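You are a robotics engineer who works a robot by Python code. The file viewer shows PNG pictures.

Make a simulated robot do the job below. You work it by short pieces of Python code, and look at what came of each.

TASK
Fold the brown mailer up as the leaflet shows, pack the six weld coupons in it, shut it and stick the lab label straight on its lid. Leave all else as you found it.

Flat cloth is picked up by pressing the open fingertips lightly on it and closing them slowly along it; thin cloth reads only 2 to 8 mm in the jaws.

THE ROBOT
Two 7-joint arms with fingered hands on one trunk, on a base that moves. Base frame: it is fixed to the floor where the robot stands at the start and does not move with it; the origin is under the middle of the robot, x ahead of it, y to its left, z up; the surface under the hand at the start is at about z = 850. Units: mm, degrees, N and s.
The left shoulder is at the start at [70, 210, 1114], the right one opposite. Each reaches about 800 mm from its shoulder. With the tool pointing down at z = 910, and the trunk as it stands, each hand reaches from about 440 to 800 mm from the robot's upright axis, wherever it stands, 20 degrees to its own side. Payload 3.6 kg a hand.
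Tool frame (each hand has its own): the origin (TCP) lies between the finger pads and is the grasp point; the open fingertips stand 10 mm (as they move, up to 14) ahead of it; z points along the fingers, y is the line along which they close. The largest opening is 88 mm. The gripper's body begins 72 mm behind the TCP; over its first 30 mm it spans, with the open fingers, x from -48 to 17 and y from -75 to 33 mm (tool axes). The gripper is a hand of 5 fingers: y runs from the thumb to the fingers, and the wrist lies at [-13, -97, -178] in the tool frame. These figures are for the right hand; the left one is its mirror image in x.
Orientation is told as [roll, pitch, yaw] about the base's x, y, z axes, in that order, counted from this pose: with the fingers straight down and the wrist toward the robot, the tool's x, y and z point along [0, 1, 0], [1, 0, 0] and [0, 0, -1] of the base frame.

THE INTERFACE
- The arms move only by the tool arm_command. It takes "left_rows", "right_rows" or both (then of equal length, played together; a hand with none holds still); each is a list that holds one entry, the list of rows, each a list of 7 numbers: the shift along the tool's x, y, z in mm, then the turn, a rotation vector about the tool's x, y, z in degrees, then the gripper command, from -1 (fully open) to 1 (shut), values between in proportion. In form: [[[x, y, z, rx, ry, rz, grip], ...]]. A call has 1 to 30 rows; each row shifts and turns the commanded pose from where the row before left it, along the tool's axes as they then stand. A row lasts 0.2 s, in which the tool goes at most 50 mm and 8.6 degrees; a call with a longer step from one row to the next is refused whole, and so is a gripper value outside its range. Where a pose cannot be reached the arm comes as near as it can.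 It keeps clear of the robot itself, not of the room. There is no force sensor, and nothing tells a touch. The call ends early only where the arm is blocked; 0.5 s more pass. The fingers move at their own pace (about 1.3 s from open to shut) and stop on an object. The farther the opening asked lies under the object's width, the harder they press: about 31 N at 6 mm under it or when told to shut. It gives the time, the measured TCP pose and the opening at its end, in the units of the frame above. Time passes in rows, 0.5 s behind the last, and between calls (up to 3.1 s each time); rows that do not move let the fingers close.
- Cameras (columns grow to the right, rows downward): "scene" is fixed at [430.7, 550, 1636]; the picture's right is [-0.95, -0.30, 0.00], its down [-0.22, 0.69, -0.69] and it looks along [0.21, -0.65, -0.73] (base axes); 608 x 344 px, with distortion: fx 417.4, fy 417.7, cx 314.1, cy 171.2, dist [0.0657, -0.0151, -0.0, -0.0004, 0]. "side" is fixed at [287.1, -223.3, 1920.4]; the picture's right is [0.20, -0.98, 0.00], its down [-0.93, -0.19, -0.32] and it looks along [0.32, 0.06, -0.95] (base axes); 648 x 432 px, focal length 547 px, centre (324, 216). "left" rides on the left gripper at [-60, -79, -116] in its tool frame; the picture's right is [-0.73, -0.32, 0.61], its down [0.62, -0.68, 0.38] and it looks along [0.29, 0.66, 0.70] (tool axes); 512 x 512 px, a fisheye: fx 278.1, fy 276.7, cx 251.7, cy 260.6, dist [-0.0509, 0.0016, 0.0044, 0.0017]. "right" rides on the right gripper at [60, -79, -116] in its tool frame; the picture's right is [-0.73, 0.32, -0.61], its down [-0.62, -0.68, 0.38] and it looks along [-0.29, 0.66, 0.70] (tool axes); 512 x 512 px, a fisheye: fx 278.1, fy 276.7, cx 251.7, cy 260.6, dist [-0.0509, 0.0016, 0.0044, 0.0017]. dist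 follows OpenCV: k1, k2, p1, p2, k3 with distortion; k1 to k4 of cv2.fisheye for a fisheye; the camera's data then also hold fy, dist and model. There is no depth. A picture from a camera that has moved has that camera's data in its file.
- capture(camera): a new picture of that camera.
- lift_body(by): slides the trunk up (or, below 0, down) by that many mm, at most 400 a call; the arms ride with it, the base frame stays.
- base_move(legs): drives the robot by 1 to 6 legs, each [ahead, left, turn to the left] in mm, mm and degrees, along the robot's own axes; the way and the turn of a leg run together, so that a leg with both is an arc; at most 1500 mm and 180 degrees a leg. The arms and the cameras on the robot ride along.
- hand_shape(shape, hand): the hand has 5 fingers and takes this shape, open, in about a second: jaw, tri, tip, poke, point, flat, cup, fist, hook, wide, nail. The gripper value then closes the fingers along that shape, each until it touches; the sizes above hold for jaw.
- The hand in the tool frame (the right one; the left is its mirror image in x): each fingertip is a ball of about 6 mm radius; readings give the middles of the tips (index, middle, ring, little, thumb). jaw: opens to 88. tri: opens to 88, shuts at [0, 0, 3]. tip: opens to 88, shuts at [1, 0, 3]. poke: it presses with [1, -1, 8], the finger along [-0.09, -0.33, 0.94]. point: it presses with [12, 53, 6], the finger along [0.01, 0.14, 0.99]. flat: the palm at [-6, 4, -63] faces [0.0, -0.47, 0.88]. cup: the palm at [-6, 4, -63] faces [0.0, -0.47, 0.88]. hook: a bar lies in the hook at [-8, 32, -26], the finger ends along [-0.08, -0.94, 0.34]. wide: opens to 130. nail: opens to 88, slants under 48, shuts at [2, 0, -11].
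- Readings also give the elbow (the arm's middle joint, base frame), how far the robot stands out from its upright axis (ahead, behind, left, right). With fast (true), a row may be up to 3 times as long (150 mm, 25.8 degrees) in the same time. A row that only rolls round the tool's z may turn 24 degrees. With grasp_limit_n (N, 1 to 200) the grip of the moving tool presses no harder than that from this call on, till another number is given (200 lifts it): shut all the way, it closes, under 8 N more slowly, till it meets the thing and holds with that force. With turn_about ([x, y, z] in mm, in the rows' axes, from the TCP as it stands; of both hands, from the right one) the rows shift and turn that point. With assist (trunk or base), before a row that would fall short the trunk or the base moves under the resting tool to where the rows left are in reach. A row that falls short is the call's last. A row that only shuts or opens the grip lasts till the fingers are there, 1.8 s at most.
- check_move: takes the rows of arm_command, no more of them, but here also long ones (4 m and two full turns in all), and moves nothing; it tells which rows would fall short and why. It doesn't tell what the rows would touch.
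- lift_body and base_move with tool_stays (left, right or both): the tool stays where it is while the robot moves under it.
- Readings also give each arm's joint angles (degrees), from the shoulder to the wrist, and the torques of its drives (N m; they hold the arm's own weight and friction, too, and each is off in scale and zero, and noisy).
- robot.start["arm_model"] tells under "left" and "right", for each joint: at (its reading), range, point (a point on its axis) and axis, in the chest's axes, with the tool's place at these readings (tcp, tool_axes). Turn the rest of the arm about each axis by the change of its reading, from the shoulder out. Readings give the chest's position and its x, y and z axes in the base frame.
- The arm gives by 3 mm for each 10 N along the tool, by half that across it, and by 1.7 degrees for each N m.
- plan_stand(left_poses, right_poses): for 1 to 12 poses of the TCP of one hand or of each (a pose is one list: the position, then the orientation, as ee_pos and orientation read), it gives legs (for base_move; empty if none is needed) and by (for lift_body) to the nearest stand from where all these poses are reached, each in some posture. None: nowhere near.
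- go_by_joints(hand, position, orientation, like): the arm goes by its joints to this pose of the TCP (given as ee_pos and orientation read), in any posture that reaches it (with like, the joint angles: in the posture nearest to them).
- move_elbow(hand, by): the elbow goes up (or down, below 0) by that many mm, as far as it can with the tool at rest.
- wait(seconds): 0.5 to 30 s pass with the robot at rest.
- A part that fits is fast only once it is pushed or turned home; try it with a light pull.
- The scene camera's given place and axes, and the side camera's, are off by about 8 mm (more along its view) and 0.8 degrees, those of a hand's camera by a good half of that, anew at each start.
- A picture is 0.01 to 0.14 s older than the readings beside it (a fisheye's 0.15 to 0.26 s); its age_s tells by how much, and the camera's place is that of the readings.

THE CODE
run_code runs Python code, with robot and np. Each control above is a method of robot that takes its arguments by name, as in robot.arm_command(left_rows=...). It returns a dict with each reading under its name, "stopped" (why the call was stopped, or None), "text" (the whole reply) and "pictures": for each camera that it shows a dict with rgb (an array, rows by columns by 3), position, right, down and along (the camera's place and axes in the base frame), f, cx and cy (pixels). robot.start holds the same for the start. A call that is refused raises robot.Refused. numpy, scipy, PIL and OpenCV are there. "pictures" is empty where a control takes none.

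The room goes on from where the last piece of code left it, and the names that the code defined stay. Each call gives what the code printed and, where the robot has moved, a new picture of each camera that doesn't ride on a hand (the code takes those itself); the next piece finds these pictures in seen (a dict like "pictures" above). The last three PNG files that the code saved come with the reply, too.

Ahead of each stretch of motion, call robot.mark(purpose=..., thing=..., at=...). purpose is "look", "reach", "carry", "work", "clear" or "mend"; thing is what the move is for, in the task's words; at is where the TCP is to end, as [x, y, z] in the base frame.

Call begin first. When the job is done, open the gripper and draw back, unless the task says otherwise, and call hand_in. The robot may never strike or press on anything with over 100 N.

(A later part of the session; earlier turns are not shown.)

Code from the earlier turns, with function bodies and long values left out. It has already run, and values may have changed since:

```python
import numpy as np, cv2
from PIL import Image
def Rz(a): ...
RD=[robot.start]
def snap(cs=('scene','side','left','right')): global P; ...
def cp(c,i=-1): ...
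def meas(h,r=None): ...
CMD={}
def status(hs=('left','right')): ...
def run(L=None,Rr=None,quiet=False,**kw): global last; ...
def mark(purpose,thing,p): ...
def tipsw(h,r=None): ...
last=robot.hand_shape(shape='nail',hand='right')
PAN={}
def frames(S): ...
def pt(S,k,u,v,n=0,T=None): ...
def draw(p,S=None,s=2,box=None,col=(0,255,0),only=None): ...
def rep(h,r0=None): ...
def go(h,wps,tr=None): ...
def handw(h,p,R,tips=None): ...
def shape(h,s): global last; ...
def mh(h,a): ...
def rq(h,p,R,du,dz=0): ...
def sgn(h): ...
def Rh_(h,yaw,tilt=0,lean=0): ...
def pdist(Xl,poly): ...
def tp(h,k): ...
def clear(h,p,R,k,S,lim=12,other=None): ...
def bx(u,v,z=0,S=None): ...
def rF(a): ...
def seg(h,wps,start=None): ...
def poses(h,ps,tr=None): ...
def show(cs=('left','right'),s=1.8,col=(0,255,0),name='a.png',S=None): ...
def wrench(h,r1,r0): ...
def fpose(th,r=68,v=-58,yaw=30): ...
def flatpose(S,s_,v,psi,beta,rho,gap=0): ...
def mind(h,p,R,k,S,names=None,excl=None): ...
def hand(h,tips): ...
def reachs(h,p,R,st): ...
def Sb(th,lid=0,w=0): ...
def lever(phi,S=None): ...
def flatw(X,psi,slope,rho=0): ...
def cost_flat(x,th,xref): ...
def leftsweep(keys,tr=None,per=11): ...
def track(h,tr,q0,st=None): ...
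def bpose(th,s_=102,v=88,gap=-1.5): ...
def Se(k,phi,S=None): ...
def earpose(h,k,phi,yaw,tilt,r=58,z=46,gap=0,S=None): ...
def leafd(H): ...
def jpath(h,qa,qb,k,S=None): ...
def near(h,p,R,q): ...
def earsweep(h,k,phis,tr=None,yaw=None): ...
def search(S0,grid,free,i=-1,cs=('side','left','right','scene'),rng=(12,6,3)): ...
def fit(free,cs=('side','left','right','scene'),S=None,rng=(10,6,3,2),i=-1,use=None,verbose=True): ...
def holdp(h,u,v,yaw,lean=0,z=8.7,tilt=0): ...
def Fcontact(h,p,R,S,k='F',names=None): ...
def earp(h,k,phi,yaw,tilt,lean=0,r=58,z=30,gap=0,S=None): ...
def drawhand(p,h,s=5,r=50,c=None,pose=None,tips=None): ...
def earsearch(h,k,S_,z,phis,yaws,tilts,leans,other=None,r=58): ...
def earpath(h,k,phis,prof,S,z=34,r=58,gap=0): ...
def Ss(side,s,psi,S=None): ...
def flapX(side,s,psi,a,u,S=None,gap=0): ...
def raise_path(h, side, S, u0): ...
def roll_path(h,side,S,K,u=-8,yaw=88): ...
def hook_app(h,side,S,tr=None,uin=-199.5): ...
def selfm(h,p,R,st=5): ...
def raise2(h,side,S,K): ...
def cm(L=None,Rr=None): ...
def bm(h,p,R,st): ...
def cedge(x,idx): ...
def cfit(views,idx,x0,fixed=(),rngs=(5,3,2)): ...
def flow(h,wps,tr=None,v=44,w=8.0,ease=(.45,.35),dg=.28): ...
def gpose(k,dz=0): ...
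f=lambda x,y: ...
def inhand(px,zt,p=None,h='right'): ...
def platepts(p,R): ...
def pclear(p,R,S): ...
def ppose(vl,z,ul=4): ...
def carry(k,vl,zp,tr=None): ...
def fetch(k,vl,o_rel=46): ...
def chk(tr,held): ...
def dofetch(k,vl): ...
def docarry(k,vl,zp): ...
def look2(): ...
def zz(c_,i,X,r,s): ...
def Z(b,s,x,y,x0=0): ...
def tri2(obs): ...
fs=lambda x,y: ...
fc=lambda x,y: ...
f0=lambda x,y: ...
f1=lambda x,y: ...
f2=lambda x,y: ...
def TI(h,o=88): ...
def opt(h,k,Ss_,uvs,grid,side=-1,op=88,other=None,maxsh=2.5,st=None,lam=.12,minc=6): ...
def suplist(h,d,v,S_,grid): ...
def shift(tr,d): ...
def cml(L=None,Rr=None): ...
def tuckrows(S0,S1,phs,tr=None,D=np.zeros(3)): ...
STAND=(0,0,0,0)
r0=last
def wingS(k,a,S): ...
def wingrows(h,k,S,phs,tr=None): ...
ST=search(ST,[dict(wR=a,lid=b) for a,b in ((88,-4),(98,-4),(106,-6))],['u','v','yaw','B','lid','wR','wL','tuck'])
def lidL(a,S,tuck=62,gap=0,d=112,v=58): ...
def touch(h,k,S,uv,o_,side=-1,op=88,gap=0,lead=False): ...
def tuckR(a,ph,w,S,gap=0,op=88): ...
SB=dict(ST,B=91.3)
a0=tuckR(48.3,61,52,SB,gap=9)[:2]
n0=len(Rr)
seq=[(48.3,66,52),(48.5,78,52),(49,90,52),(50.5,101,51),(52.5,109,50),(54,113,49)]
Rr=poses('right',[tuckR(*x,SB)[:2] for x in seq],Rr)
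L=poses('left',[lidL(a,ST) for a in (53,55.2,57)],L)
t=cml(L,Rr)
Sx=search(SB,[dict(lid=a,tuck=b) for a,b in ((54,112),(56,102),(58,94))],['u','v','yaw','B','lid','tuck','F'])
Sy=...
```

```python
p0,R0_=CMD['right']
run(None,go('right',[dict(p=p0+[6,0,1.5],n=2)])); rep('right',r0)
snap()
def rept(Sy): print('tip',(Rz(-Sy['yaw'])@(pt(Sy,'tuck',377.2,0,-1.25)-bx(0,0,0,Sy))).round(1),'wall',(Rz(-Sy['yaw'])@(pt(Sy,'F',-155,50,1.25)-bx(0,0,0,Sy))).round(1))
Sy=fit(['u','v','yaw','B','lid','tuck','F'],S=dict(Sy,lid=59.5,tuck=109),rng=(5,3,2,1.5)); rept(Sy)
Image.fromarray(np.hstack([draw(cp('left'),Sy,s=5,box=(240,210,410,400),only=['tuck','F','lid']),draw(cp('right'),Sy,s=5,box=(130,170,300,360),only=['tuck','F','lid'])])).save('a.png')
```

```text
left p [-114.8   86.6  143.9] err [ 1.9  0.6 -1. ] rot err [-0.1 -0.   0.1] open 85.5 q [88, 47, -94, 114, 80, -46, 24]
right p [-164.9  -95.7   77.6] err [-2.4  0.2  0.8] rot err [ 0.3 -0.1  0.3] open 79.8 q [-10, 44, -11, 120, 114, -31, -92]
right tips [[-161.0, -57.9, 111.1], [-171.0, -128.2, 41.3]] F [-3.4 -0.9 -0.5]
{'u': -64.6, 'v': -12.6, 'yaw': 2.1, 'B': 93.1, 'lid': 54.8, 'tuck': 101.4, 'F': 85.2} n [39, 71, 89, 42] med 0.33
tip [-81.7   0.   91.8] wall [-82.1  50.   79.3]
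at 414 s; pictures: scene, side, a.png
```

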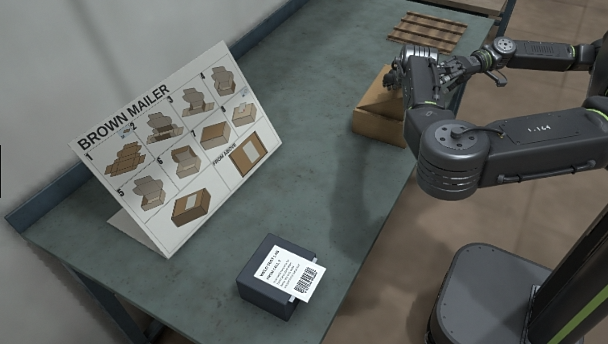

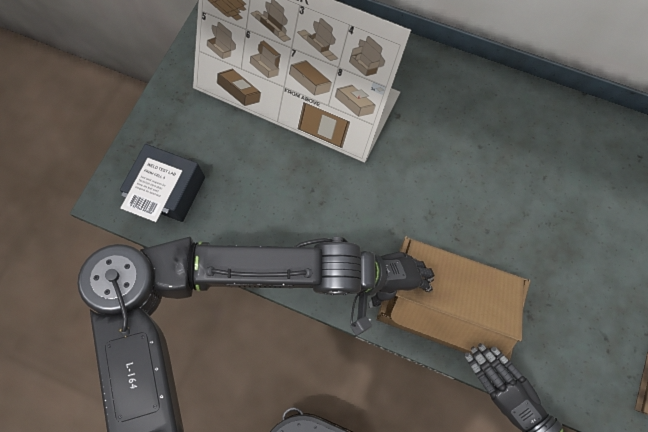

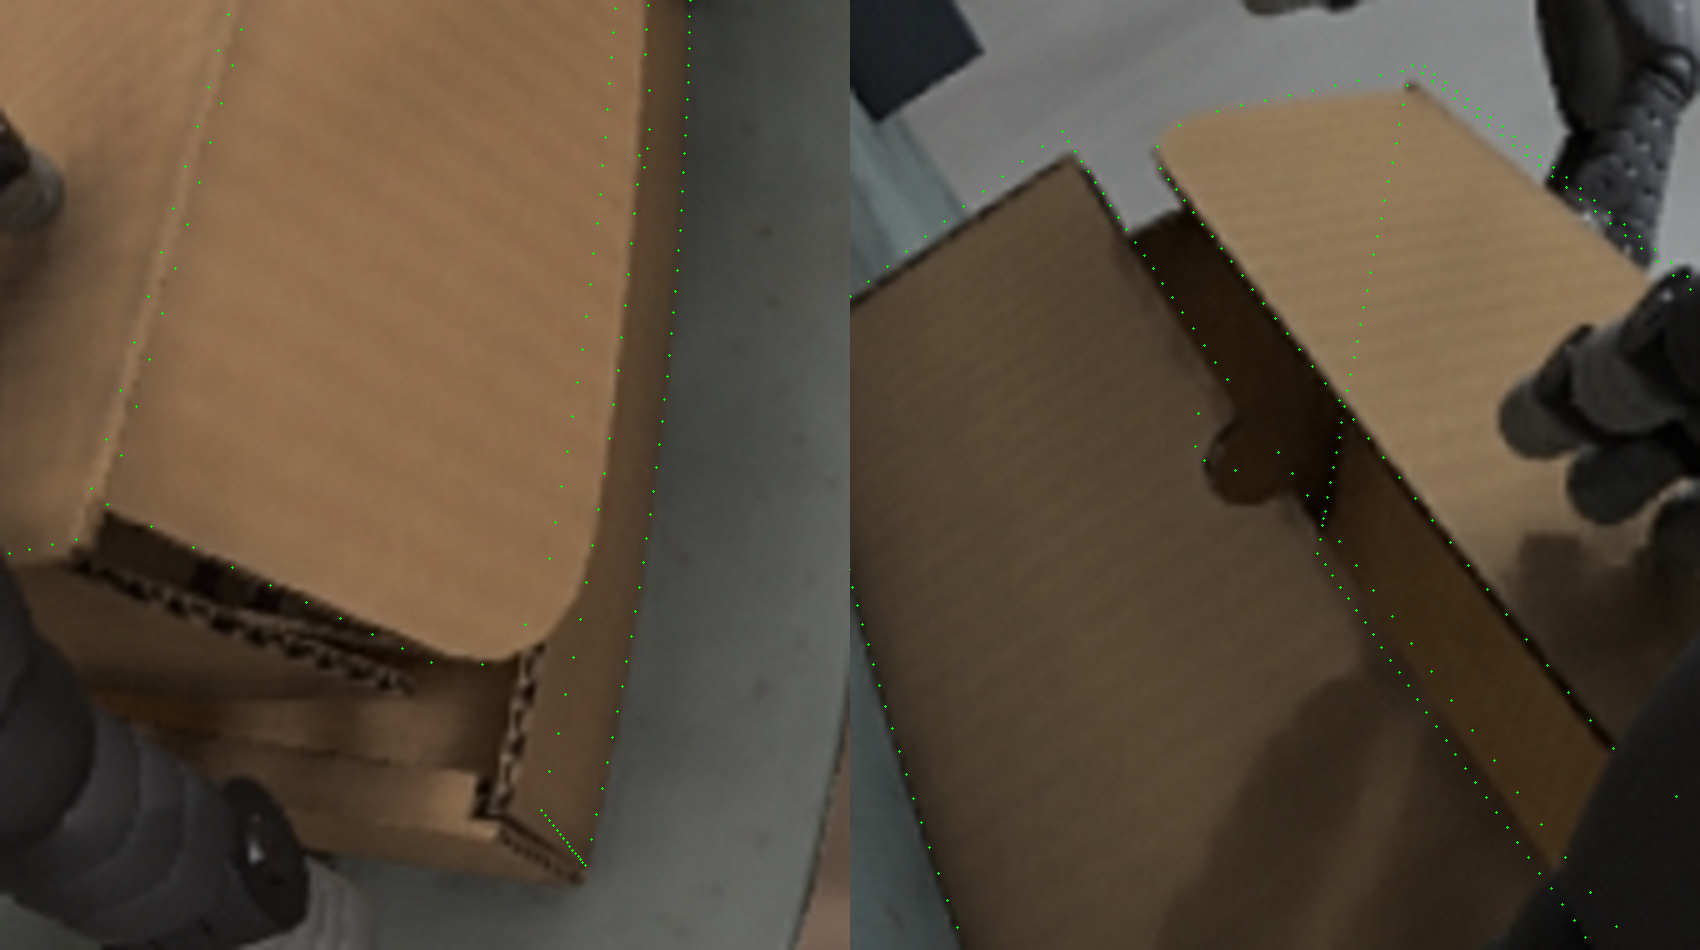

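```python
Sz=fit(['u','v','yaw','lid','tuck'],S=dict(Sy,u=-67,v=-12,yaw=2,B=90.5,F=91,lid=57.5,tuck=100),rng=(6,3,2,1.5)); rept(Sz)
T=frames(Sz); Rp,t=T['tuck']; print('right tips on tuck (w,v,n)',((tipsw('right')-t)@Rp-[305.2,0,0]).round(1).tolist())
Rp,t=T['lid']; print('left tips on lid (d,v,n)',((tipsw('left')-t)@Rp-[154.5,0,0]).round(1).tolist())
Sprev=dict(Sy,u=-74.8,v=-12.2,yaw=-.8,B=89.4,lid=60.9,tuck=104.2); Rp,t=frames(Sprev)['tuck']; print('before',((tipsw('right',RD[-2])-t)@Rp-[305.2,0,0]).round(1).tolist())
show(S=Sz)
```

```text
{'u': -64.3, 'v': -12.7, 'yaw': 2.3, 'lid': 59.2, 'tuck': 94.0} n [52, 75, 92, 54] med 0.37
tip [-87.    0.   91.1] wall [-74.2  50.   79.4]
right tips on tuck (w,v,n) [[59.2, -41.3, -20.4], [51.1, -48.5, -12.0], [42.3, -56.8, -6.4], [29.9, -74.2, -11.0], [127.4, -111.0, -0.8]]
left tips on lid (d,v,n) [[115.9, 60.2, -8.7], [104.5, 67.0, -11.8], [95.1, 76.8, -17.6], [94.2, 89.0, -34.5], [164.5, 140.1, 24.1]]
before [[52.8, -45.6, -26.9], [46.3, -52.1, -16.8], [37.9, -59.5, -7.3], [25.2, -77.2, -10.5], [122.4, -116.0, -16.5]]
at 414 s; pictures: a.png
```

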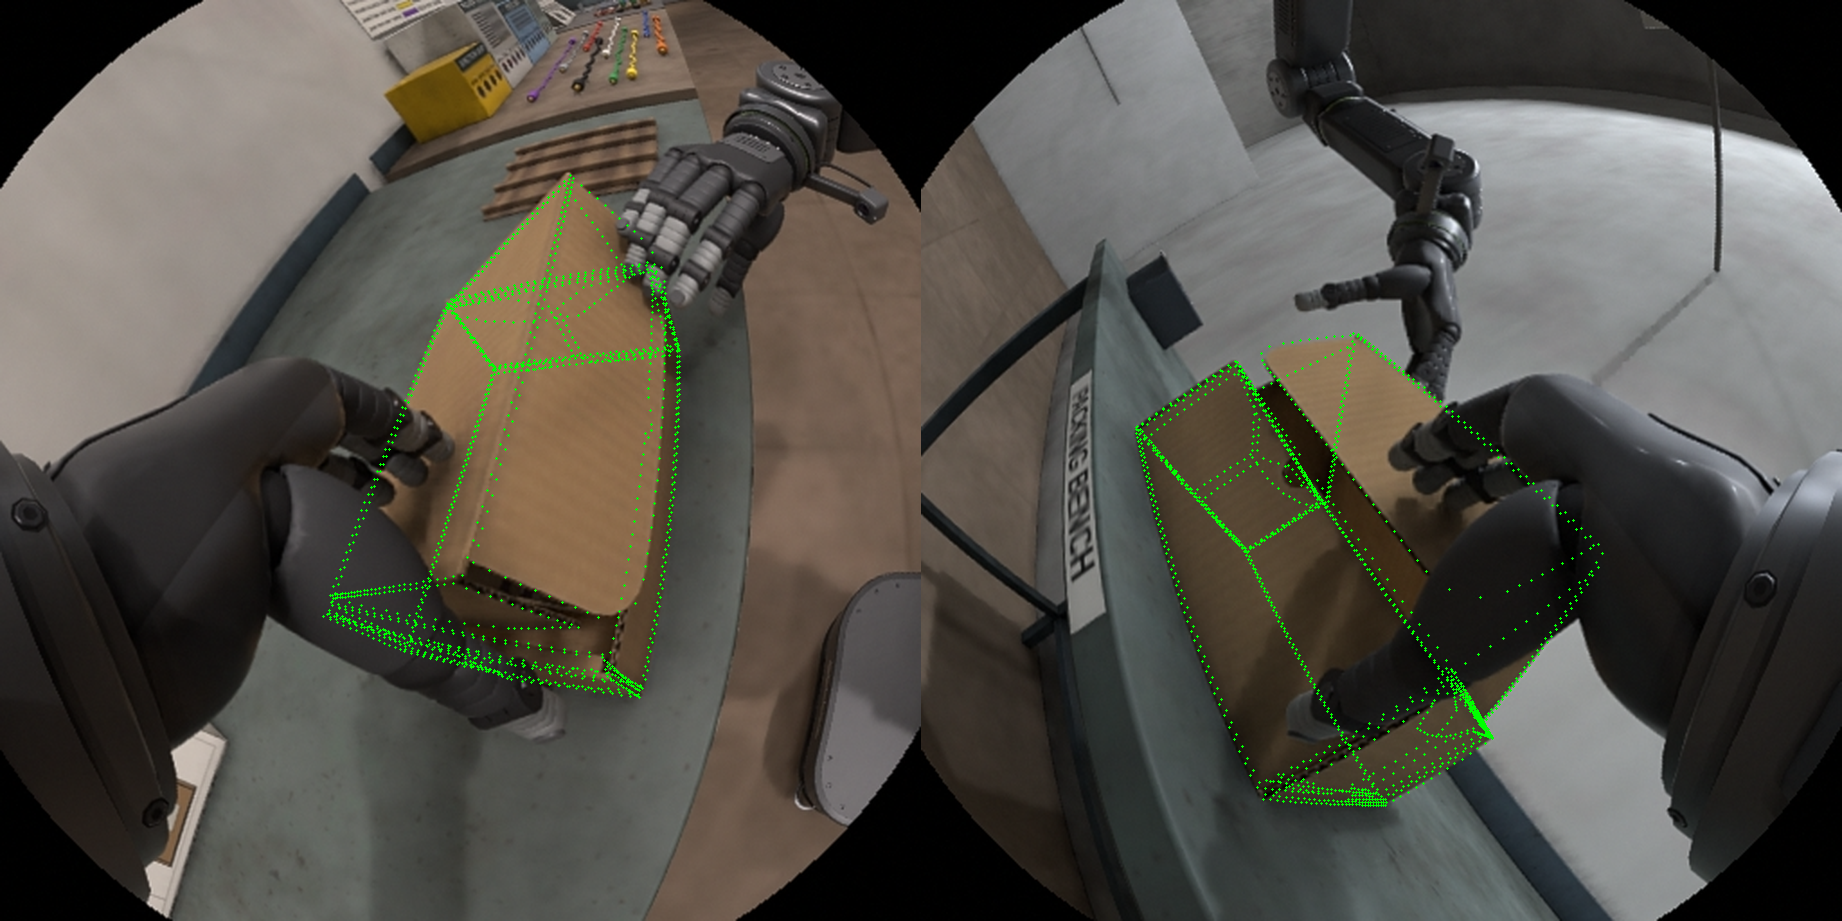

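```python
ST.update({k:Sz[k] for k in ('u','v','yaw','lid','tuck')},B=90.5,F=91); ST['tuck']=94.5
pin=touch('left','lid',ST,(154.5+13,54),(56,-3,8),-1)
print(pin[2],pin[3],clear('left',pin[0],pin[1],88.,ST,lim=9),bm('left',pin[0],pin[1],STAND))
mid=touch('left','lid',ST,(154.5+70,57),(53,0,12),-1,gap=8)
L=flow('left',[mid[:2],(pin[0]+[0,0,7],pin[1])],ease=(.5,.4)); L=go('left',[dict(p=pin[0]+[0,0,-5.5],n=2)],L)
print([clear('left',x[0],x[1],88.,ST,lim=4) for x in L])
def tk(lid,ph,w=42,S=None): return pt(dict(S or ST,lid=lid,tuck=ph),'tuck',305.2+w,-57,-7.45)
pR0,RR0=CMD['right']; X0=tk(ST['lid'],ST['tuck'])
Rr=go('right',[dict(n=len(L))]+[dict(p=pR0+tk(*a)-X0+[e,0,0],n=1) for a,e in (((58.5,101),1),((58,107),2),((58,111),2.5))])
print(Rr[-1][0]-pR0,cml(L,Rr))
mark('work','brown mailer: hold the box and tuck the flap in',Rr[-1][0])
r0=last
run(L,Rr); rep('left',r0); rep('right',r0)
snap(); Sy=fit(['u','v','yaw','lid','tuck'],S=dict(ST,lid=58,tuck=110),rng=(5,3,2,1.5)); rept(Sy)
Image.fromarray(np.hstack([draw(cp('left'),Sy,s=1.85,only=['tuck','F','lid']),draw(cp('right'),Sy,s=5,box=(130,170,300,360),only=['tuck','F','lid'])[:947]])).save('a.png')
```

```text
0 [167.5  54. ] {'B': (4, (9, 49, 2)), 'lid': (0, (-5, 48, 2))} 37
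[{}, {}, {}, {}, {'lid': (1, (-5, 48, 2))}, {'B': (-1, (8, 49, 3)), 'lid': (-5, (-5, 48, 2))}]
[14.08390844  0.47147091 -2.79165767] ['every row is in reach']
left p [-19.1  87.3  91.4] err [ 1.8 -0.1  1.1] rot err [-0.3 -0.3 -0.3] open 87.8 q [82, 32, -92, 80, 99, -50, -11]
right p [-150.8  -94.    75.9] err [-2.4  1.5  1.9] rot err [ 0.4 -0.4  0.3] open 79.8 q [-7, 42, -12, 117, 113, -32, -92]
left tips [[4.5, 43.7, 87.7], [-46.9, 129.0, 93.2]] F [-1.5  0.5 -2. ]
right tips [[-147.2, -56.3, 109.5], [-156.8, -126.4, 39.5]] F [ 0.4 -1.7 -0.2]
{'u': -64.7, 'v': -12.4, 'yaw': 2.3, 'lid': 58.9, 'tuck': 114.2} n [64, 34, 95, 78] med 0.48
tip [-62.8  -0.   84.2] wall [-74.2  50.   79.4]
at 418 s; pictures: scene, side, a.png
```

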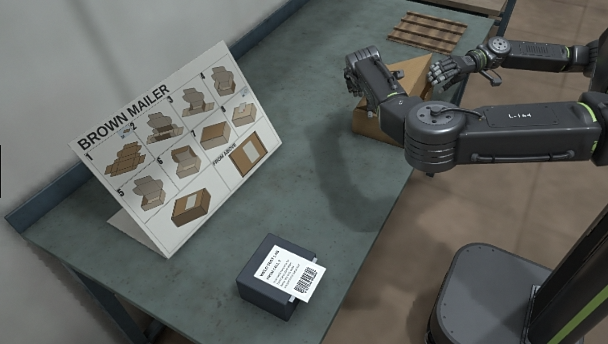

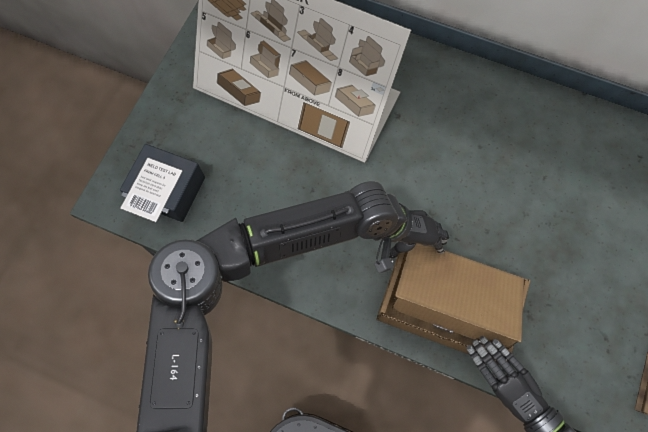

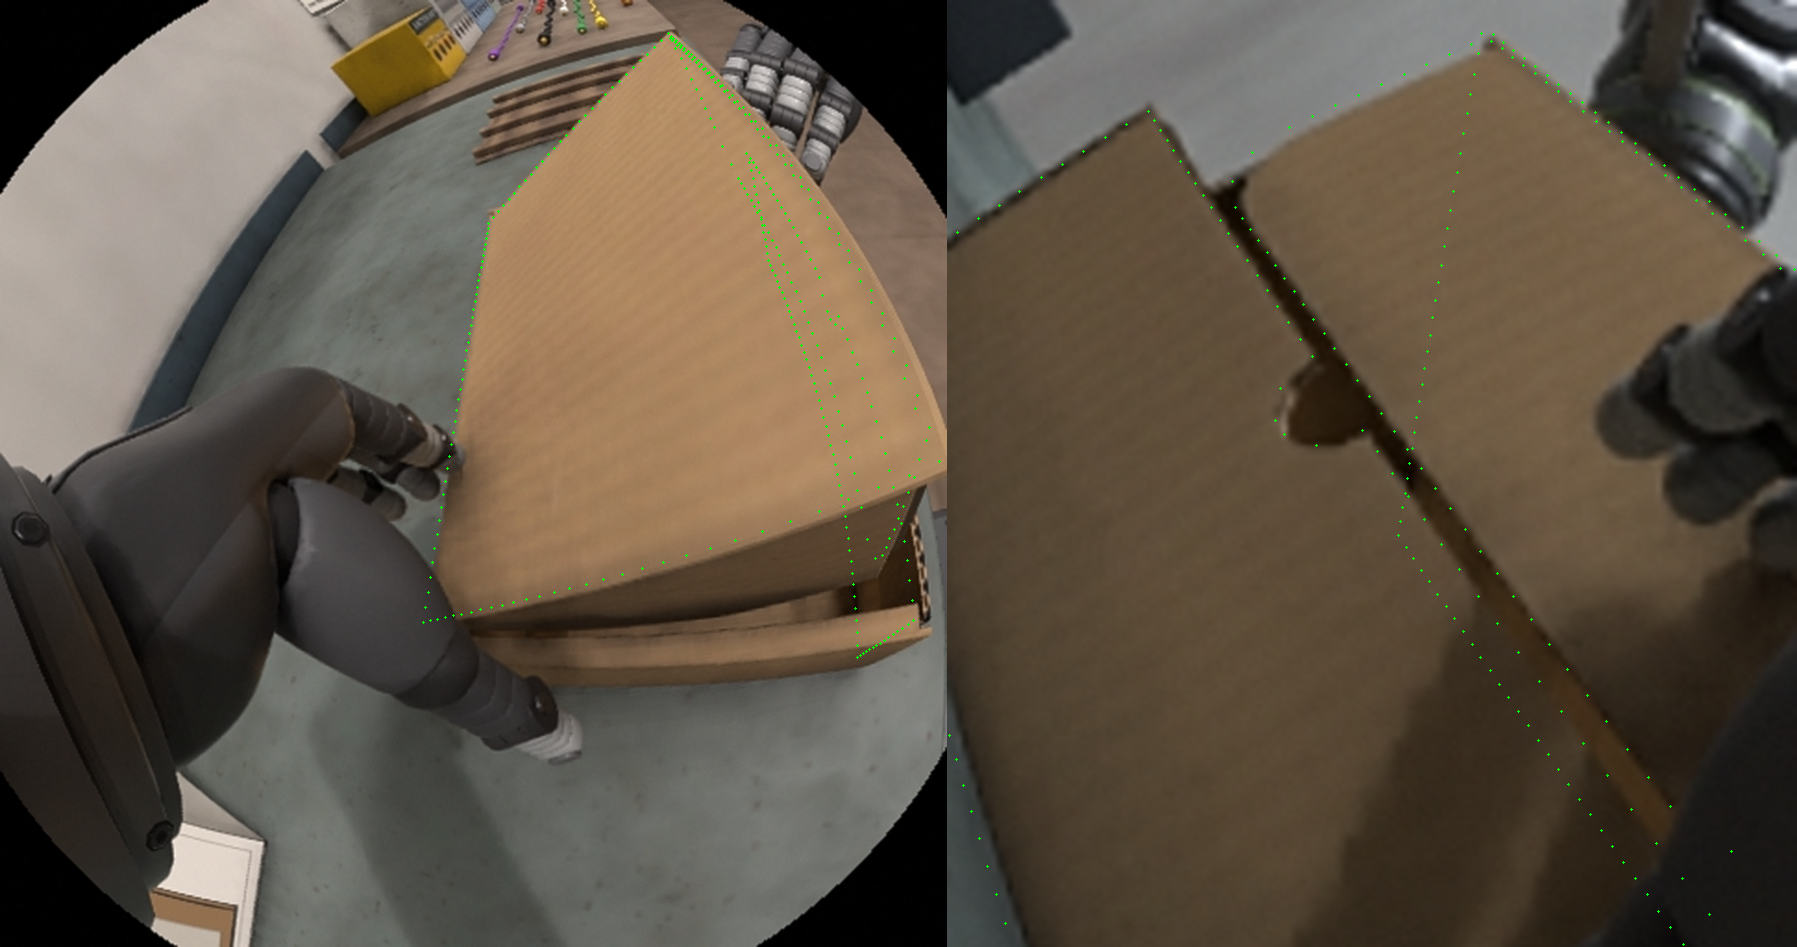

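```python
print({k:(v[0],v[1],v[2],np.round(v[3],1).tolist()) for k,v in PAN.items() if k in ('lid','tuck','wL','wR','F','B')})
snap(); show(S=Sy); 
Image.fromarray(np.hstack([cv2.resize(cp('scene')['rgb'],None,fx=1.6,fy=1.6,interpolation=cv2.INTER_CUBIC)[:550], cv2.resize(cp('side')['rgb'],(825,550),interpolation=cv2.INTER_CUBIC)])).save('b.png')
```

```text
{'F': ('floor', (-76.8, 0), (-1, 0), [[-76.8, 115.1], [-155.0, 115.1], [-155.0, 10.5], [-148.0, 8.0], [-144.7, 2.0], [-144.7, -2.0], [-148.0, -8.0], [-155.0, -10.5], [-155.0, -115.1], [-76.8, -115.1]]), 'B': ('floor', (76.8, 0), (1, 0), [[76.8, 115.1], [154.5, 115.1], [154.5, -115.1], [76.8, -115.1]]), 'lid': ('B', (154.5, 0), (1, 0), [[154.5, 107.0], [305.2, 107.0], [305.2, -107.0], [154.5, -107.0]]), 'tuck': ('lid', (305.2, 0), (1, 0), [[305.2, 103.0], [357.0, 103.0], [367.0, 100.5], [374.5, 93.0], [377.2, 83.0], [377.2, -83.0], [374.5, -93.0], [367.0, -100.5], [357.0, -103.0], [305.2, -103.0]]), 'wL': ('lid', (0, 107), (0, 1), [[156.5, 107.0], [159.0, 116.0], [169.0, 134.0], [183.0, 149.0], [202.0, 164.0], [223.0, 176.4], [273.5, 176.4], [298.0, 107.0]]), 'wR': ('lid', (0, -107), (0, -1), [[156.5, -107.0], [159.0, -116.0], [169.0, -134.0], [183.0, -149.0], [202.0, -164.0], [223.0, -176.4], [273.5, -176.4], [298.0, -107.0]])}
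at 421 s; pictures: a.png, b.png
```

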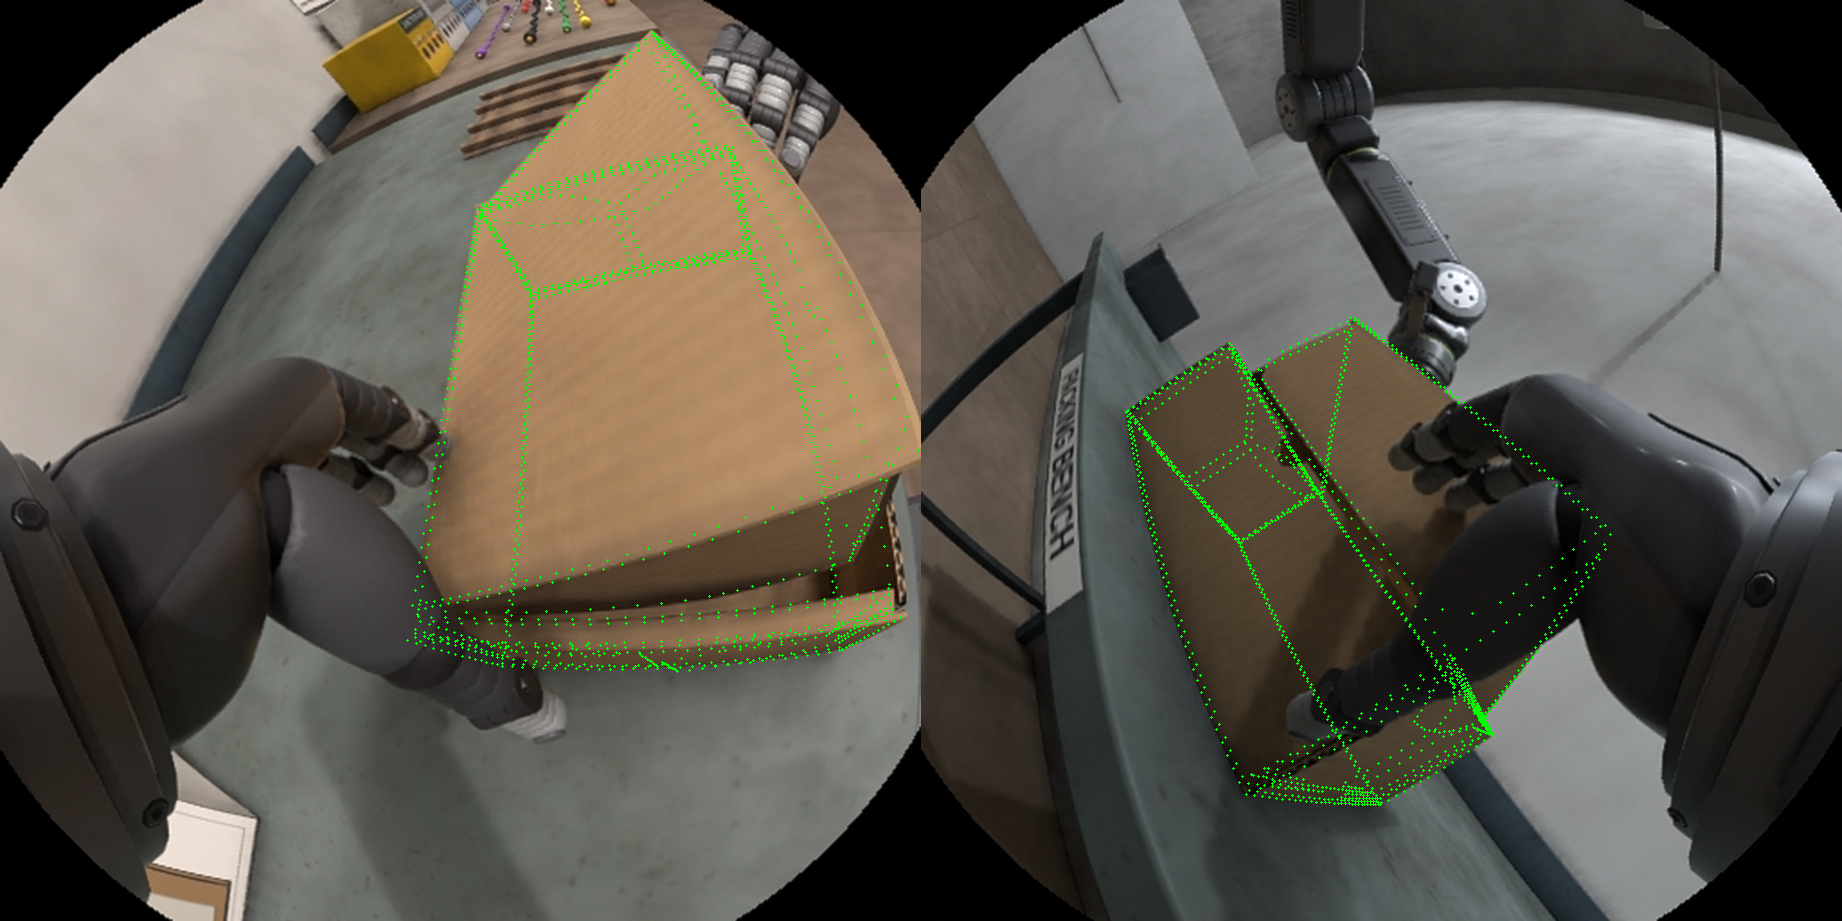

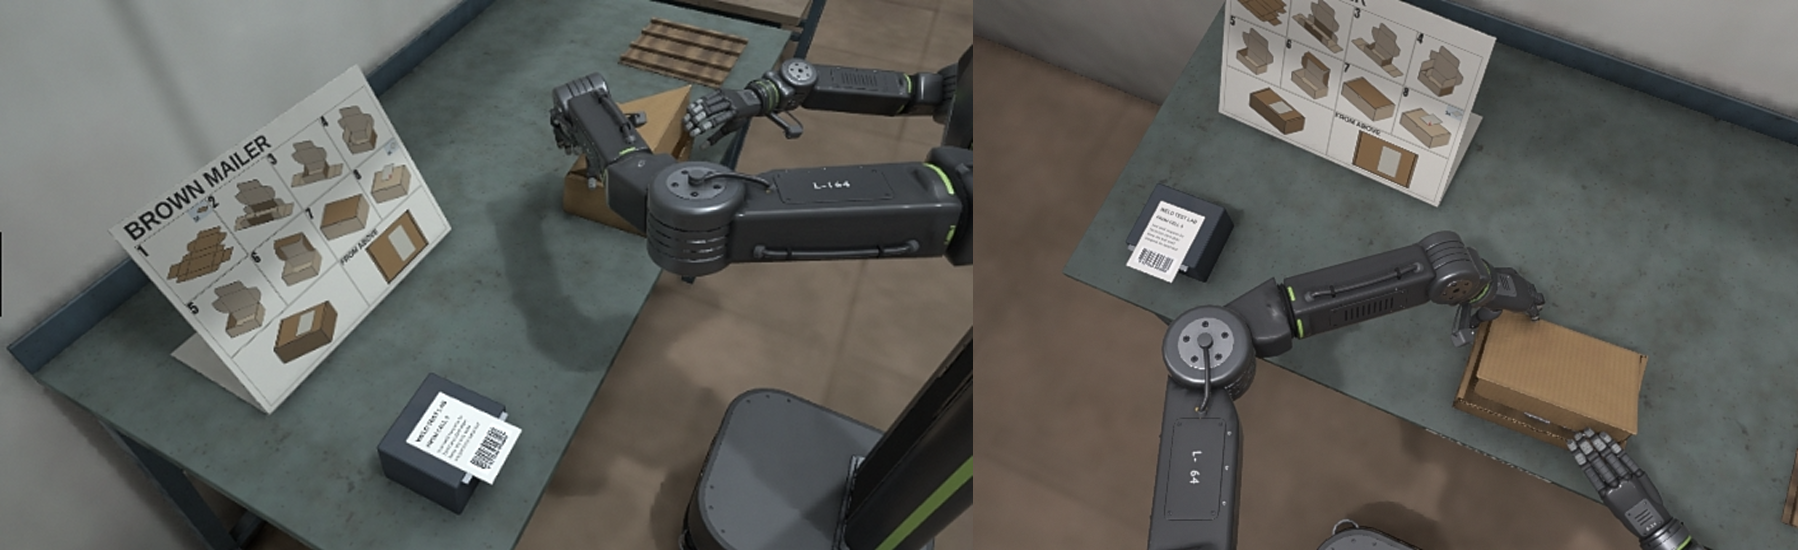

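```python
ST=dict(Sy)
p0,R0=CMD['right']; pm,Rm=meas('right')
for a,ph in [(58.9,114),(62,113),(66,110.5),(68,109),(70,107)]:
    d=tk(a,ph)-tk(58.9,114); S=dict(ST,lid=a,tuck=ph)
    tip=pt(S,'tuck',377.2,0,-1.25)-bx(0,0,0,S)
    print(a,ph,d.round(1),'tip',(Rz(-S['yaw'])@tip).round(1),clear('right',pm+d,Rm,88.,S,lim=14))
pl,Rl=meas('left')
for a,d in [(66,13),(66,40),(66,70),(68,100),(72,112),(80,112),(90,112)]:
    p,R=lidL(a,ST,tuck=100,d=d); print(a,d,p.round(0),bm('left',p,R,STAND),clear('left',p,R,88.,dict(ST,lid=a,tuck=100),lim=12))
print(pl, clear('left',pl,Rl,88.,ST))
```

```text
58.9 114 [0. 0. 0.] tip [-63.1   0.   84.3] {'F': (5, (1, -33, -42)), 'eFR': (-8, (0, -37, -31)), 'sR': (-10, (1, -35, -37)), 'rR': (-2, (1, -33, -42)), 'iR': (-9, (0, -37, -31)), 'wR': (-1, (0, -37, -31)), 'table': -12}
62 113 [-2.5 -0.1 -7.5] tip [-64.4  -0.   76.9] {'F': (3, (1, -33, -42)), 'eFR': (-8, (0, -37, -31)), 'sR': (-10, (1, -35, -37)), 'rR': (5, (1, -33, -42)), 'iR': (-9, (0, -37, -31)), 'wR': (1, (0, -37, -31)), 'table': -17}
66 110.5 [ -5.9  -0.2 -17.3] tip [-67.1   0.   67.2] {'F': (1, (1, -33, -42)), 'eFR': (-8, (1, -35, -37)), 'sR': (-10, (1, -35, -37)), 'rR': (14, (1, -29, -52)), 'iR': (-9, (0, -37, -31)), 'wR': (3, (0, -37, -31)), 'table': -17}
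68 109 [ -7.5  -0.3 -22.3] tip [-68.5   0.   62.3] {'F': (-1, (1, -33, -42)), 'eFR': (-8, (1, -35, -37)), 'sR': (-10, (1, -35, -37)), 'iR': (-9, (0, -37, -31)), 'wR': (5, (0, -37, -31)), 'table': -17}
70 107 [ -9.4  -0.4 -27.2] tip [-70.3   0.   57.4] {'F': (-2, (1, -33, -42)), 'eFR': (-8, (1, -35, -37)), 'sR': (-10, (1, -35, -37)), 'iR': (-9, (0, -37, -31)), 'wR': (6, (0, -37, -31)), 'table': -17}
66 13 [ -9.  37. 102.] 27 {'F': (11, (20, -72, -106)), 'lid': (-16, (27, -23, -91)), 'tuck': (-11, (13, -65, -137)), 'wL': (6, (27, -14, -85))}
66 40 [-34.  36. 112.] 25 {'lid': (-16, (27, -23, -91)), 'tuck': (-15, (26, -32, -97)), 'wL': (6, (27, -14, -85))}
66 70 [-64.  35. 120.] 24 {'lid': (-14, (-1, -24, -62)), 'tuck': (-14, (-1, -24, -62)), 'wL': (8, (29, 4, -73))}
68 100 [-105.   34.  103.] 25 {'F': (-8, (0, -43, -13)), 'lid': (0, (37, 32, -51)), 'tuck': (-8, (0, -43, -13)), 'wL': (5, (37, 37, -47))}
72 112 [-123.   33.   92.] 24 {'F': (1, (0, -49, 1)), 'lid': (0, (35, 47, -16)), 'tuck': (0, (0, -49, 1)), 'wL': (4, (35, 47, -16))}
80 112 [-130.   33.   76.] 23 {'F': (7, (0, -50, 1)), 'lid': (0, (22, 50, 0)), 'tuck': (7, (37, 42, -39)), 'wL': (5, (36, 48, -16))}
90 112 [-134.   33.   55.] 23 {'F': (12, (0, -50, 1)), 'lid': (0, (22, 50, 0)), 'rL': (9, (36, 48, -16)), 'iL': (9, (36, 48, -16)), 'wL': (8, (36, 48, -16)), 'table': 10}
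[-19.07942902  87.32447378  91.4       ] {'lid': (-15, (-2, -19, -72)), 'tuck': (-9, (0, -41, -104)), 'rL': (10, (0, -39, -25)), 'iL': (10, (0, -39, -25)), 'wL': (-15, (-2, -19, -72))}
at 421 s; pictures: none, as the robot has not moved
```

```python
import types
used=set()
for k,f in list(globals().items()):
    if isinstance(f,types.FunctionType):
        def names(c):
            s=set(c.co_names)
            for x in c.co_consts:
                if isinstance(x,types.CodeType): s|=names(x)
            return s
        used|={n for n in names(f.__code__) if n in globals() and not callable(globals()[n]) and not isinstance(globals()[n],types.ModuleType)}
print(sorted(used))
```

```text
['CAL', 'CAP', 'CMD', 'CX', 'FD', 'FN', 'FTL', 'GR', 'IXO', 'KP', 'LEAD', 'LF', 'MCP', 'ORD', 'P', 'PAN', 'R0', 'RD', 'SK', 'SLOTS', 'SND', 'SP', 'ST', 'STAND', 'STD', 'T', 'TB', 'TH', 'THN', 'TIPS', 'U0', 'U1', 'V0', 'V1', 'WO', 'WR', 'WY', 'W_', 'ZC', '_A', '_Z', '_hc', 'c_', 'cal', 'cams', 'l0', 'l1', 'last', 'obs', 'pts', 'r69', 'res', 'robot', 's', 'sc', 'sd', 'sol', 'views', 'x', 'z']
at 421 s; pictures: none, as the robot has not moved
```

```python
R0=np.array([[0,1,0],[1,0,0],[0,0,-1.]]).T
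status()
pR,RRc=CMD['right']; pm,Rm=meas('right')
for a,ph in [(58.9,114),(62,113),(66,110.5),(68,109),(70,107)]:
    d=tk(a,ph)-tk(58.9,114); S=dict(ST,lid=a,tuck=ph)
    print(a,ph,d.round(1),clear('right',pm+d,Rm,88.,S,lim=14))
pl,Rl=meas('left')
for a,d in [(66,13),(66,40),(66,70),(68,100),(72,112),(80,112),(90,112)]:
    p,R=lidL(a,ST,tuck=100,d=d); print(a,d,p.round(0),bm('left',p,R,STAND),clear('left',p,R,88.,dict(ST,lid=a,tuck=100),lim=12))
print(pl, clear('left',pl,Rl,88.,ST))
```

```text
left p [-19.1  87.3  91.4] err [ 1.8 -0.1  1.1] rot err [-0.3 -0.3 -0.3] open 87.8 q [82, 32, -92, 80, 99, -50, -11]
right p [-150.8  -94.    75.9] err [-2.4  1.5  1.9] rot err [ 0.4 -0.4  0.3] open 79.8 q [-7, 42, -12, 117, 113, -32, -92]
58.9 114 [0. 0. 0.] {'F': (12, (0, -50, 0)), 'tuck': (-2, (-23, 50, 0)), 'eFR': (14, (0, -50, 0)), 'sR': (13, (0, -50, 0))}
62 113 [-2.5 -0.1 -7.5] {'lid': (13, (-37, 48, -31)), 'tuck': (-3, (-23, 50, 0))}
66 110.5 [ -5.9  -0.2 -17.3] {'F': (10, (-8, 50, 3)), 'lid': (13, (-37, 48, -31)), 'tuck': (-3, (-23, 50, 0))}
68 109 [ -7.5  -0.3 -22.3] {'F': (6, (-8, 50, 3)), 'lid': (13, (-37, 48, -31)), 'tuck': (-3, (-36, 48, -15)), 'table': 9}
70 107 [ -9.4  -0.4 -27.2] {'F': (2, (-8, 50, 3)), 'lid': (13, (-37, 48, -31)), 'tuck': (-3, (-36, 48, -15)), 'table': 5}
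66 13 [-28.  89.  91.] 43 {'B': (4, (9, 50, 3)), 'lid': (0, (-5, 48, 1))}
66 40 [-53.  88. 101.] 43 {'lid': (0, (-5, 48, 1))}
66 70 [-80.  87. 113.] 38 {'lid': (0, (-5, 48, 1))}
68 100 [-109.   85.  122.] 31 {'lid': (0, (-5, 49, 1))}
72 112 [-124.   85.  120.] 27 {'lid': (0, (-5, 48, 2))}
80 112 [-128.   85.  105.] 26 {'lid': (0, (-4, 49, 1))}
90 112 [-131.   85.   87.] 25 {'lid': (0, (8, 50, 2))}
[-19.07942902  87.32447378  91.4       ] {'B': (2, (8, 50, 2)), 'lid': (-3, (-5, 49, 2))}
at 421 s; pictures: none, as the robot has not moved
```

```python
print(last['right_fingertips'])
pR,RRc=CMD['right']; pL,RLc=CMD['left']
Rr=flow('right',[(pR+tk(a,ph)-tk(58.9,114),RRc) for a,ph in [(62,113.5),(66.5,111)]],v=7)
dl=pt(dict(ST,lid=66.5),'lid',154.5+13,54,-7)-pt(ST,'lid',154.5+13,54,-7)
L=flow('left',[(pL+dl,RLc)],v=dl.__abs__().max()/3)
print(len(Rr),len(L),dl,cml(L,Rr))
mark('work','mailer lid: tuck into the box',Rr[-1][0])
r0=last
run(L,Rr); rep('left',r0); rep('right',r0)
snap(); Sy=search(ST,[dict(lid=l,tuck=t) for l in (62,66) for t in (104,111)],['u','v','yaw','lid','tuck']); show(S=Sy)
Image.fromarray(draw(cp('side'),Sy,s=5,box=(350,220,560,380),col=None)).save('b.png')
```

```text
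[[5.3, 50.3, 2.0], [-8.4, 49.9, 2.5], [-21.5, 49.7, 0.0], [-35.8, 47.8, -16.4], [0.0, -49.1, 1.3]]
5 6 [-1.60146975 -0.06433125 -1.11828971] ['every row is in reach']
left p [-18.7  86.3  91.7] err [ 3.8 -1.1  2.5] rot err [-0.5 -0.5  0.2] open 85.2 q [82, 32, -92, 81, 98, -49, -10]
right p [-155.5  -95.8   55.3] err [-1.4 -0.1 -0. ] rot err [ 0.2 -0.3  0.2] open 79.8 q [-9, 40, -12, 115, 114, -34, -96]
left tips [[3.4, 44.6, 88.1], [-46.8, 127.7, 93.2]] F [-5.1  3.4 -1.3]
right tips [[-151.7, -58.1, 88.8], [-161.5, -128.4, 19.0]] F [ 0.6 -0.8  1.3]
{'u': -65.0, 'v': -12.0, 'yaw': 2.7, 'lid': 61.9, 'tuck': 105.1} n [65, 42, 74, 62] med 0.65
at 424 s; pictures: scene, side, a.png, b.png
```

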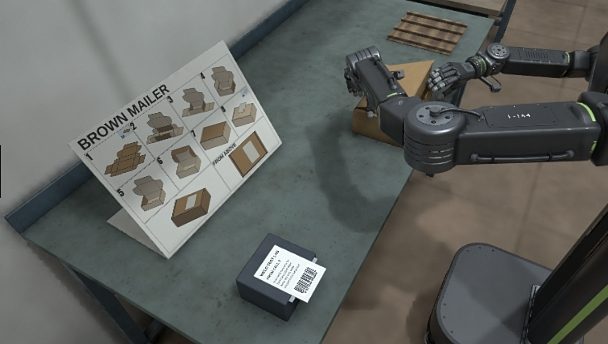

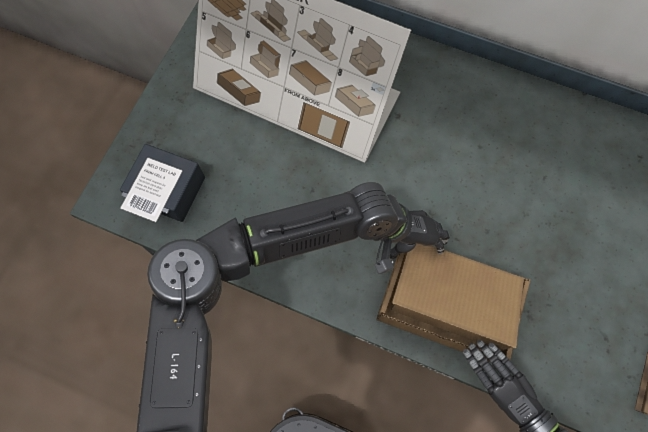

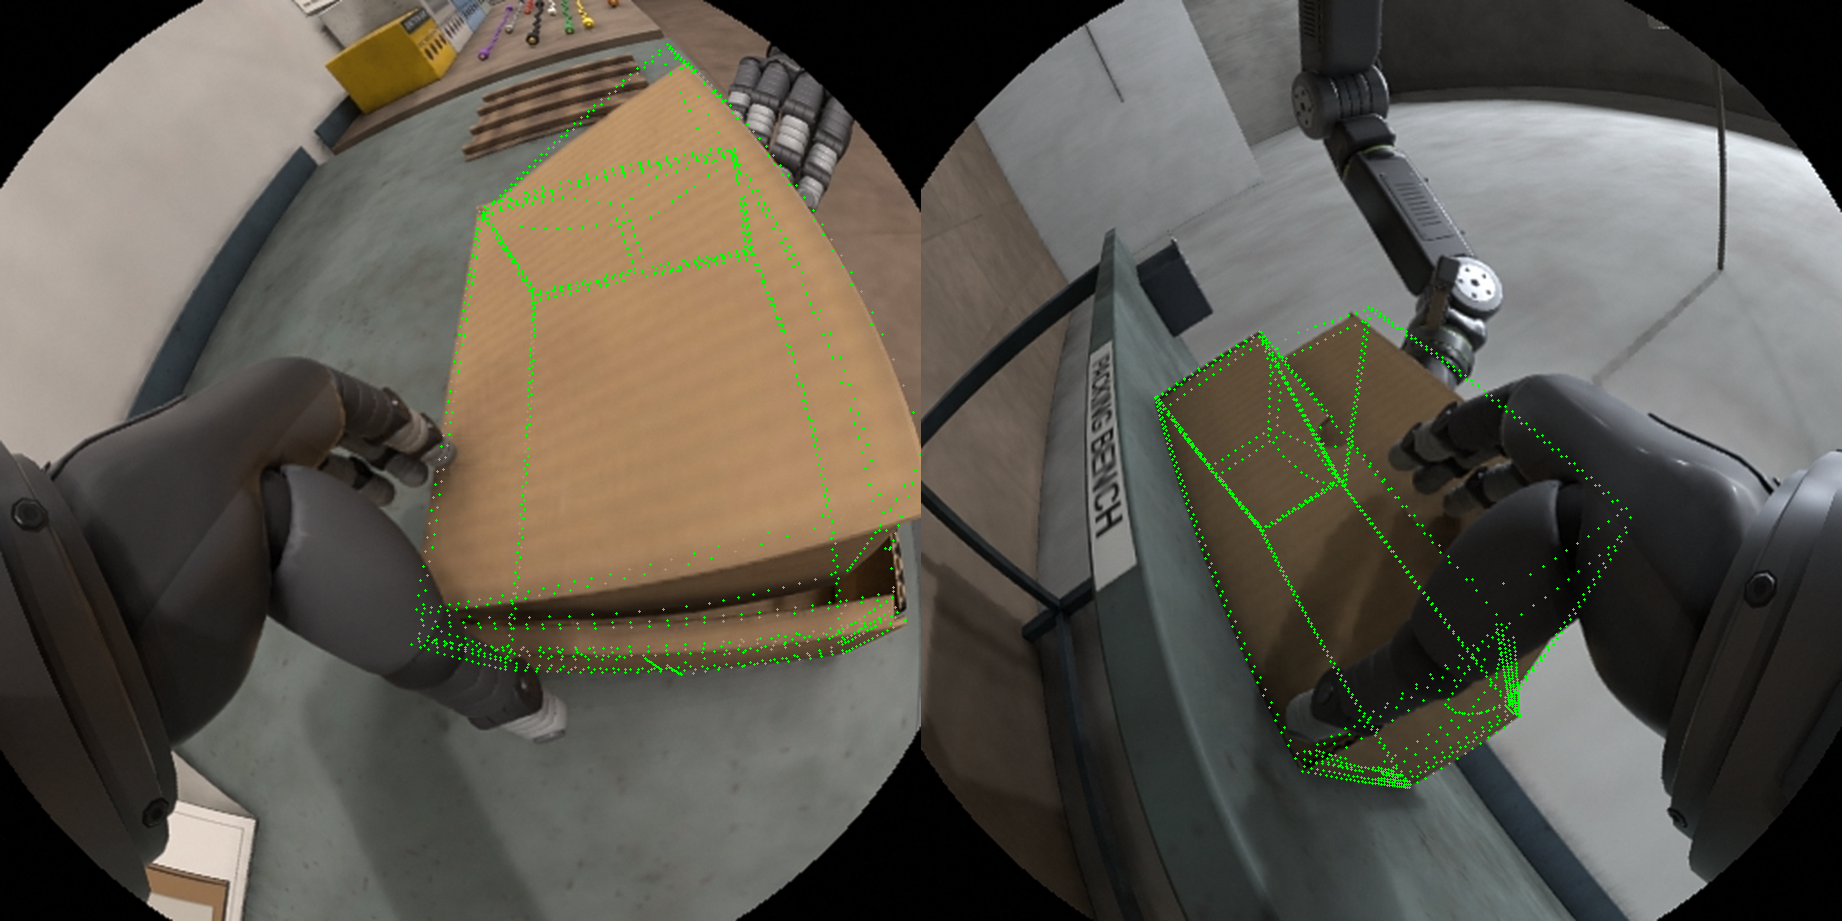

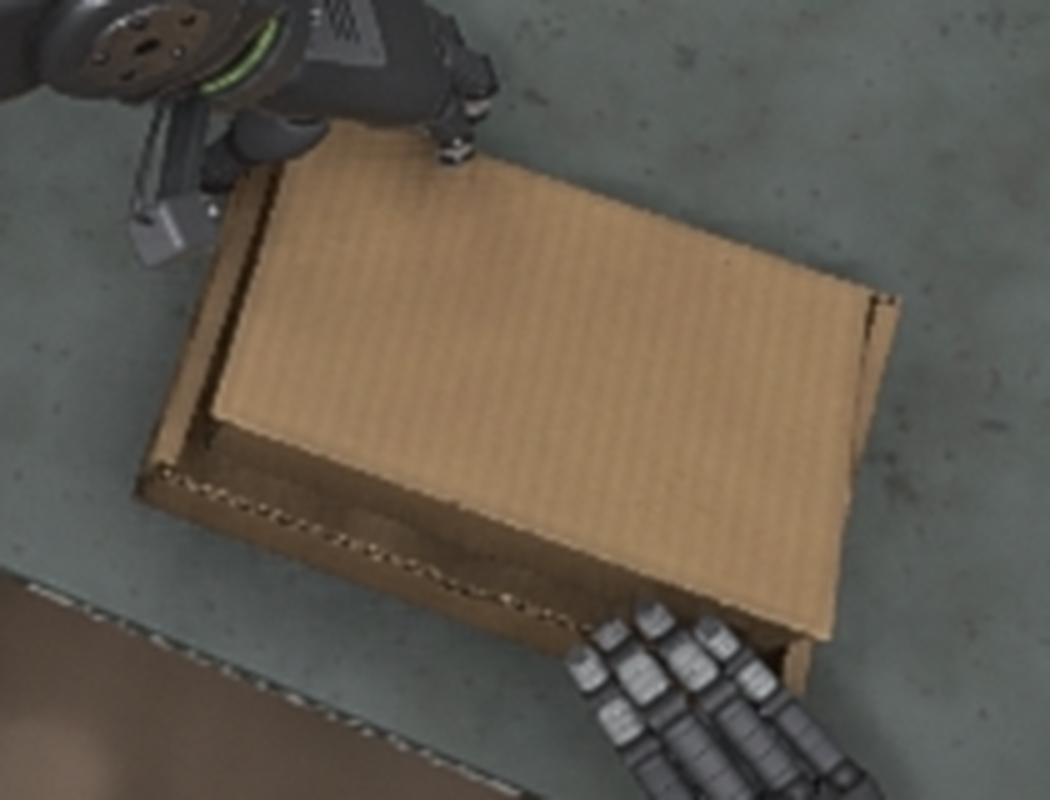

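```python
Sy=fit(['u','v','yaw','lid','tuck'],S=dict(Sy,lid=67,tuck=109),rng=(5,3,2)); ST=dict(Sy)
a0=ST['lid']
pR,RRc=CMD['right']
L=flow('left',[lidL(a0,ST,105,gap=2.5,d=30),lidL(a0,ST,105,gap=2.5,d=85),lidL(a0+1.5,ST,105,gap=0,d=110)],v=36,ease=(.45,.5))
nL=len(L)
L=flow('left',[lidL(a,ST,100,d=112) for a in (74,82,90.5)],L,v=9,ease=(.9,.5))
# right: stays till the left is on the lid, then draws back and up
Rr=[(pR,RRc,-1)]*(nL-1)
pRe=np.array([-205,-150,120.]); RRe=Rh_('right',55,35,-10)
Rr=flow('right',[(pR+[-16,-4,3],RRc),(pR+[-38,-22,28],Rh_('right',72,43,-21)),(pRe,RRe)],Rr,v=20,ease=(.45,.4))
print(nL,len(L),len(Rr)); 
for x in L: print(x[0].round(0),end=' ')
print()
for x in Rr[nL-1:]: print(x[0].round(0),clear('right',x[0],x[1],88.,dict(ST,lid=70,tuck=104),lim=14))
print(cml(L,Rr))
for yaw,tilt in [(30,30),(45,20),(45,35),(60,30),(30,45),(20,20)]:
    p,R,sh,cl=touch('right','lid',dict(ST,lid=89.5,tuck=91),(154.5+118,-80),(yaw,tilt,0),-1,lead=True)
    print(yaw,tilt,p.round(0),round(sh,1),cl.round(0),bm('right',p,R,STAND),clear('right',p,R,88.,dict(ST,lid=89.5,tuck=91)))
```

```text
{'u': -64.3, 'v': -11.6, 'yaw': 2.6, 'lid': 69.4, 'tuck': 106.6} n [55, 36, 51, 59] med 0.51
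5 10 11
[-26.  88.  91.] [-43.  89.  98.] [-73.  88. 110.] [-105.   86.  119.] [-121.   86.  121.] [-125.   85.  115.] [-128.   85.  107.] [-129.   85.   98.] [-130.   85.   90.] [-131.   85.   86.] 
[-162.  -97.   56.] {'F': (9, (-9, 50, 3)), 'lid': (10, (-36, 48, -26)), 'tuck': (-1, (-22, 50, 0)), 'table': 12}
[-177. -103.   63.] {'tuck': (14, (-23, 50, 0))}
[-188. -112.   76.] {}
[-195. -123.   90.] {}
[-201. -135.  103.] {}
[-204. -145.  114.] {}
[-205. -150.  120.] {}
['every row is in reach']
30 30 [-146. -108.   64.] 0 [272. -80.] 11 {'lid': (0, (-9, 50, 2)), 'wR': (10, (-23, 50, 0))}
45 20 [-143. -121.   72.] 0 [272. -80.] 17 {'lid': (0, (-8, 49, 2)), 'wR': (12, (-22, 49, 0))}
45 35 [-139. -117.   60.] 0 [272. -80.] 21 {'lid': (0, (-8, 50, 3)), 'wR': (11, (-23, 50, 0))}
60 30 [-133. -128.   64.] 0 [272. -80.] 30 {'lid': (0, (-9, 50, 2))}
30 45 [-139. -104.   53.] 0 [272. -80.] 18 {'lid': (0, (-8, 49, 3)), 'rR': (12, (-36, 47, -16)), 'wR': (9, (-23, 50, 0)), 'table': 10}
20 20 [-151. -101.   72.] 0 [272. -80.] 7 {'lid': (0, (-8, 49, 3)), 'wR': (10, (-22, 49, 0))}
at 427 s; pictures: scene, side
```

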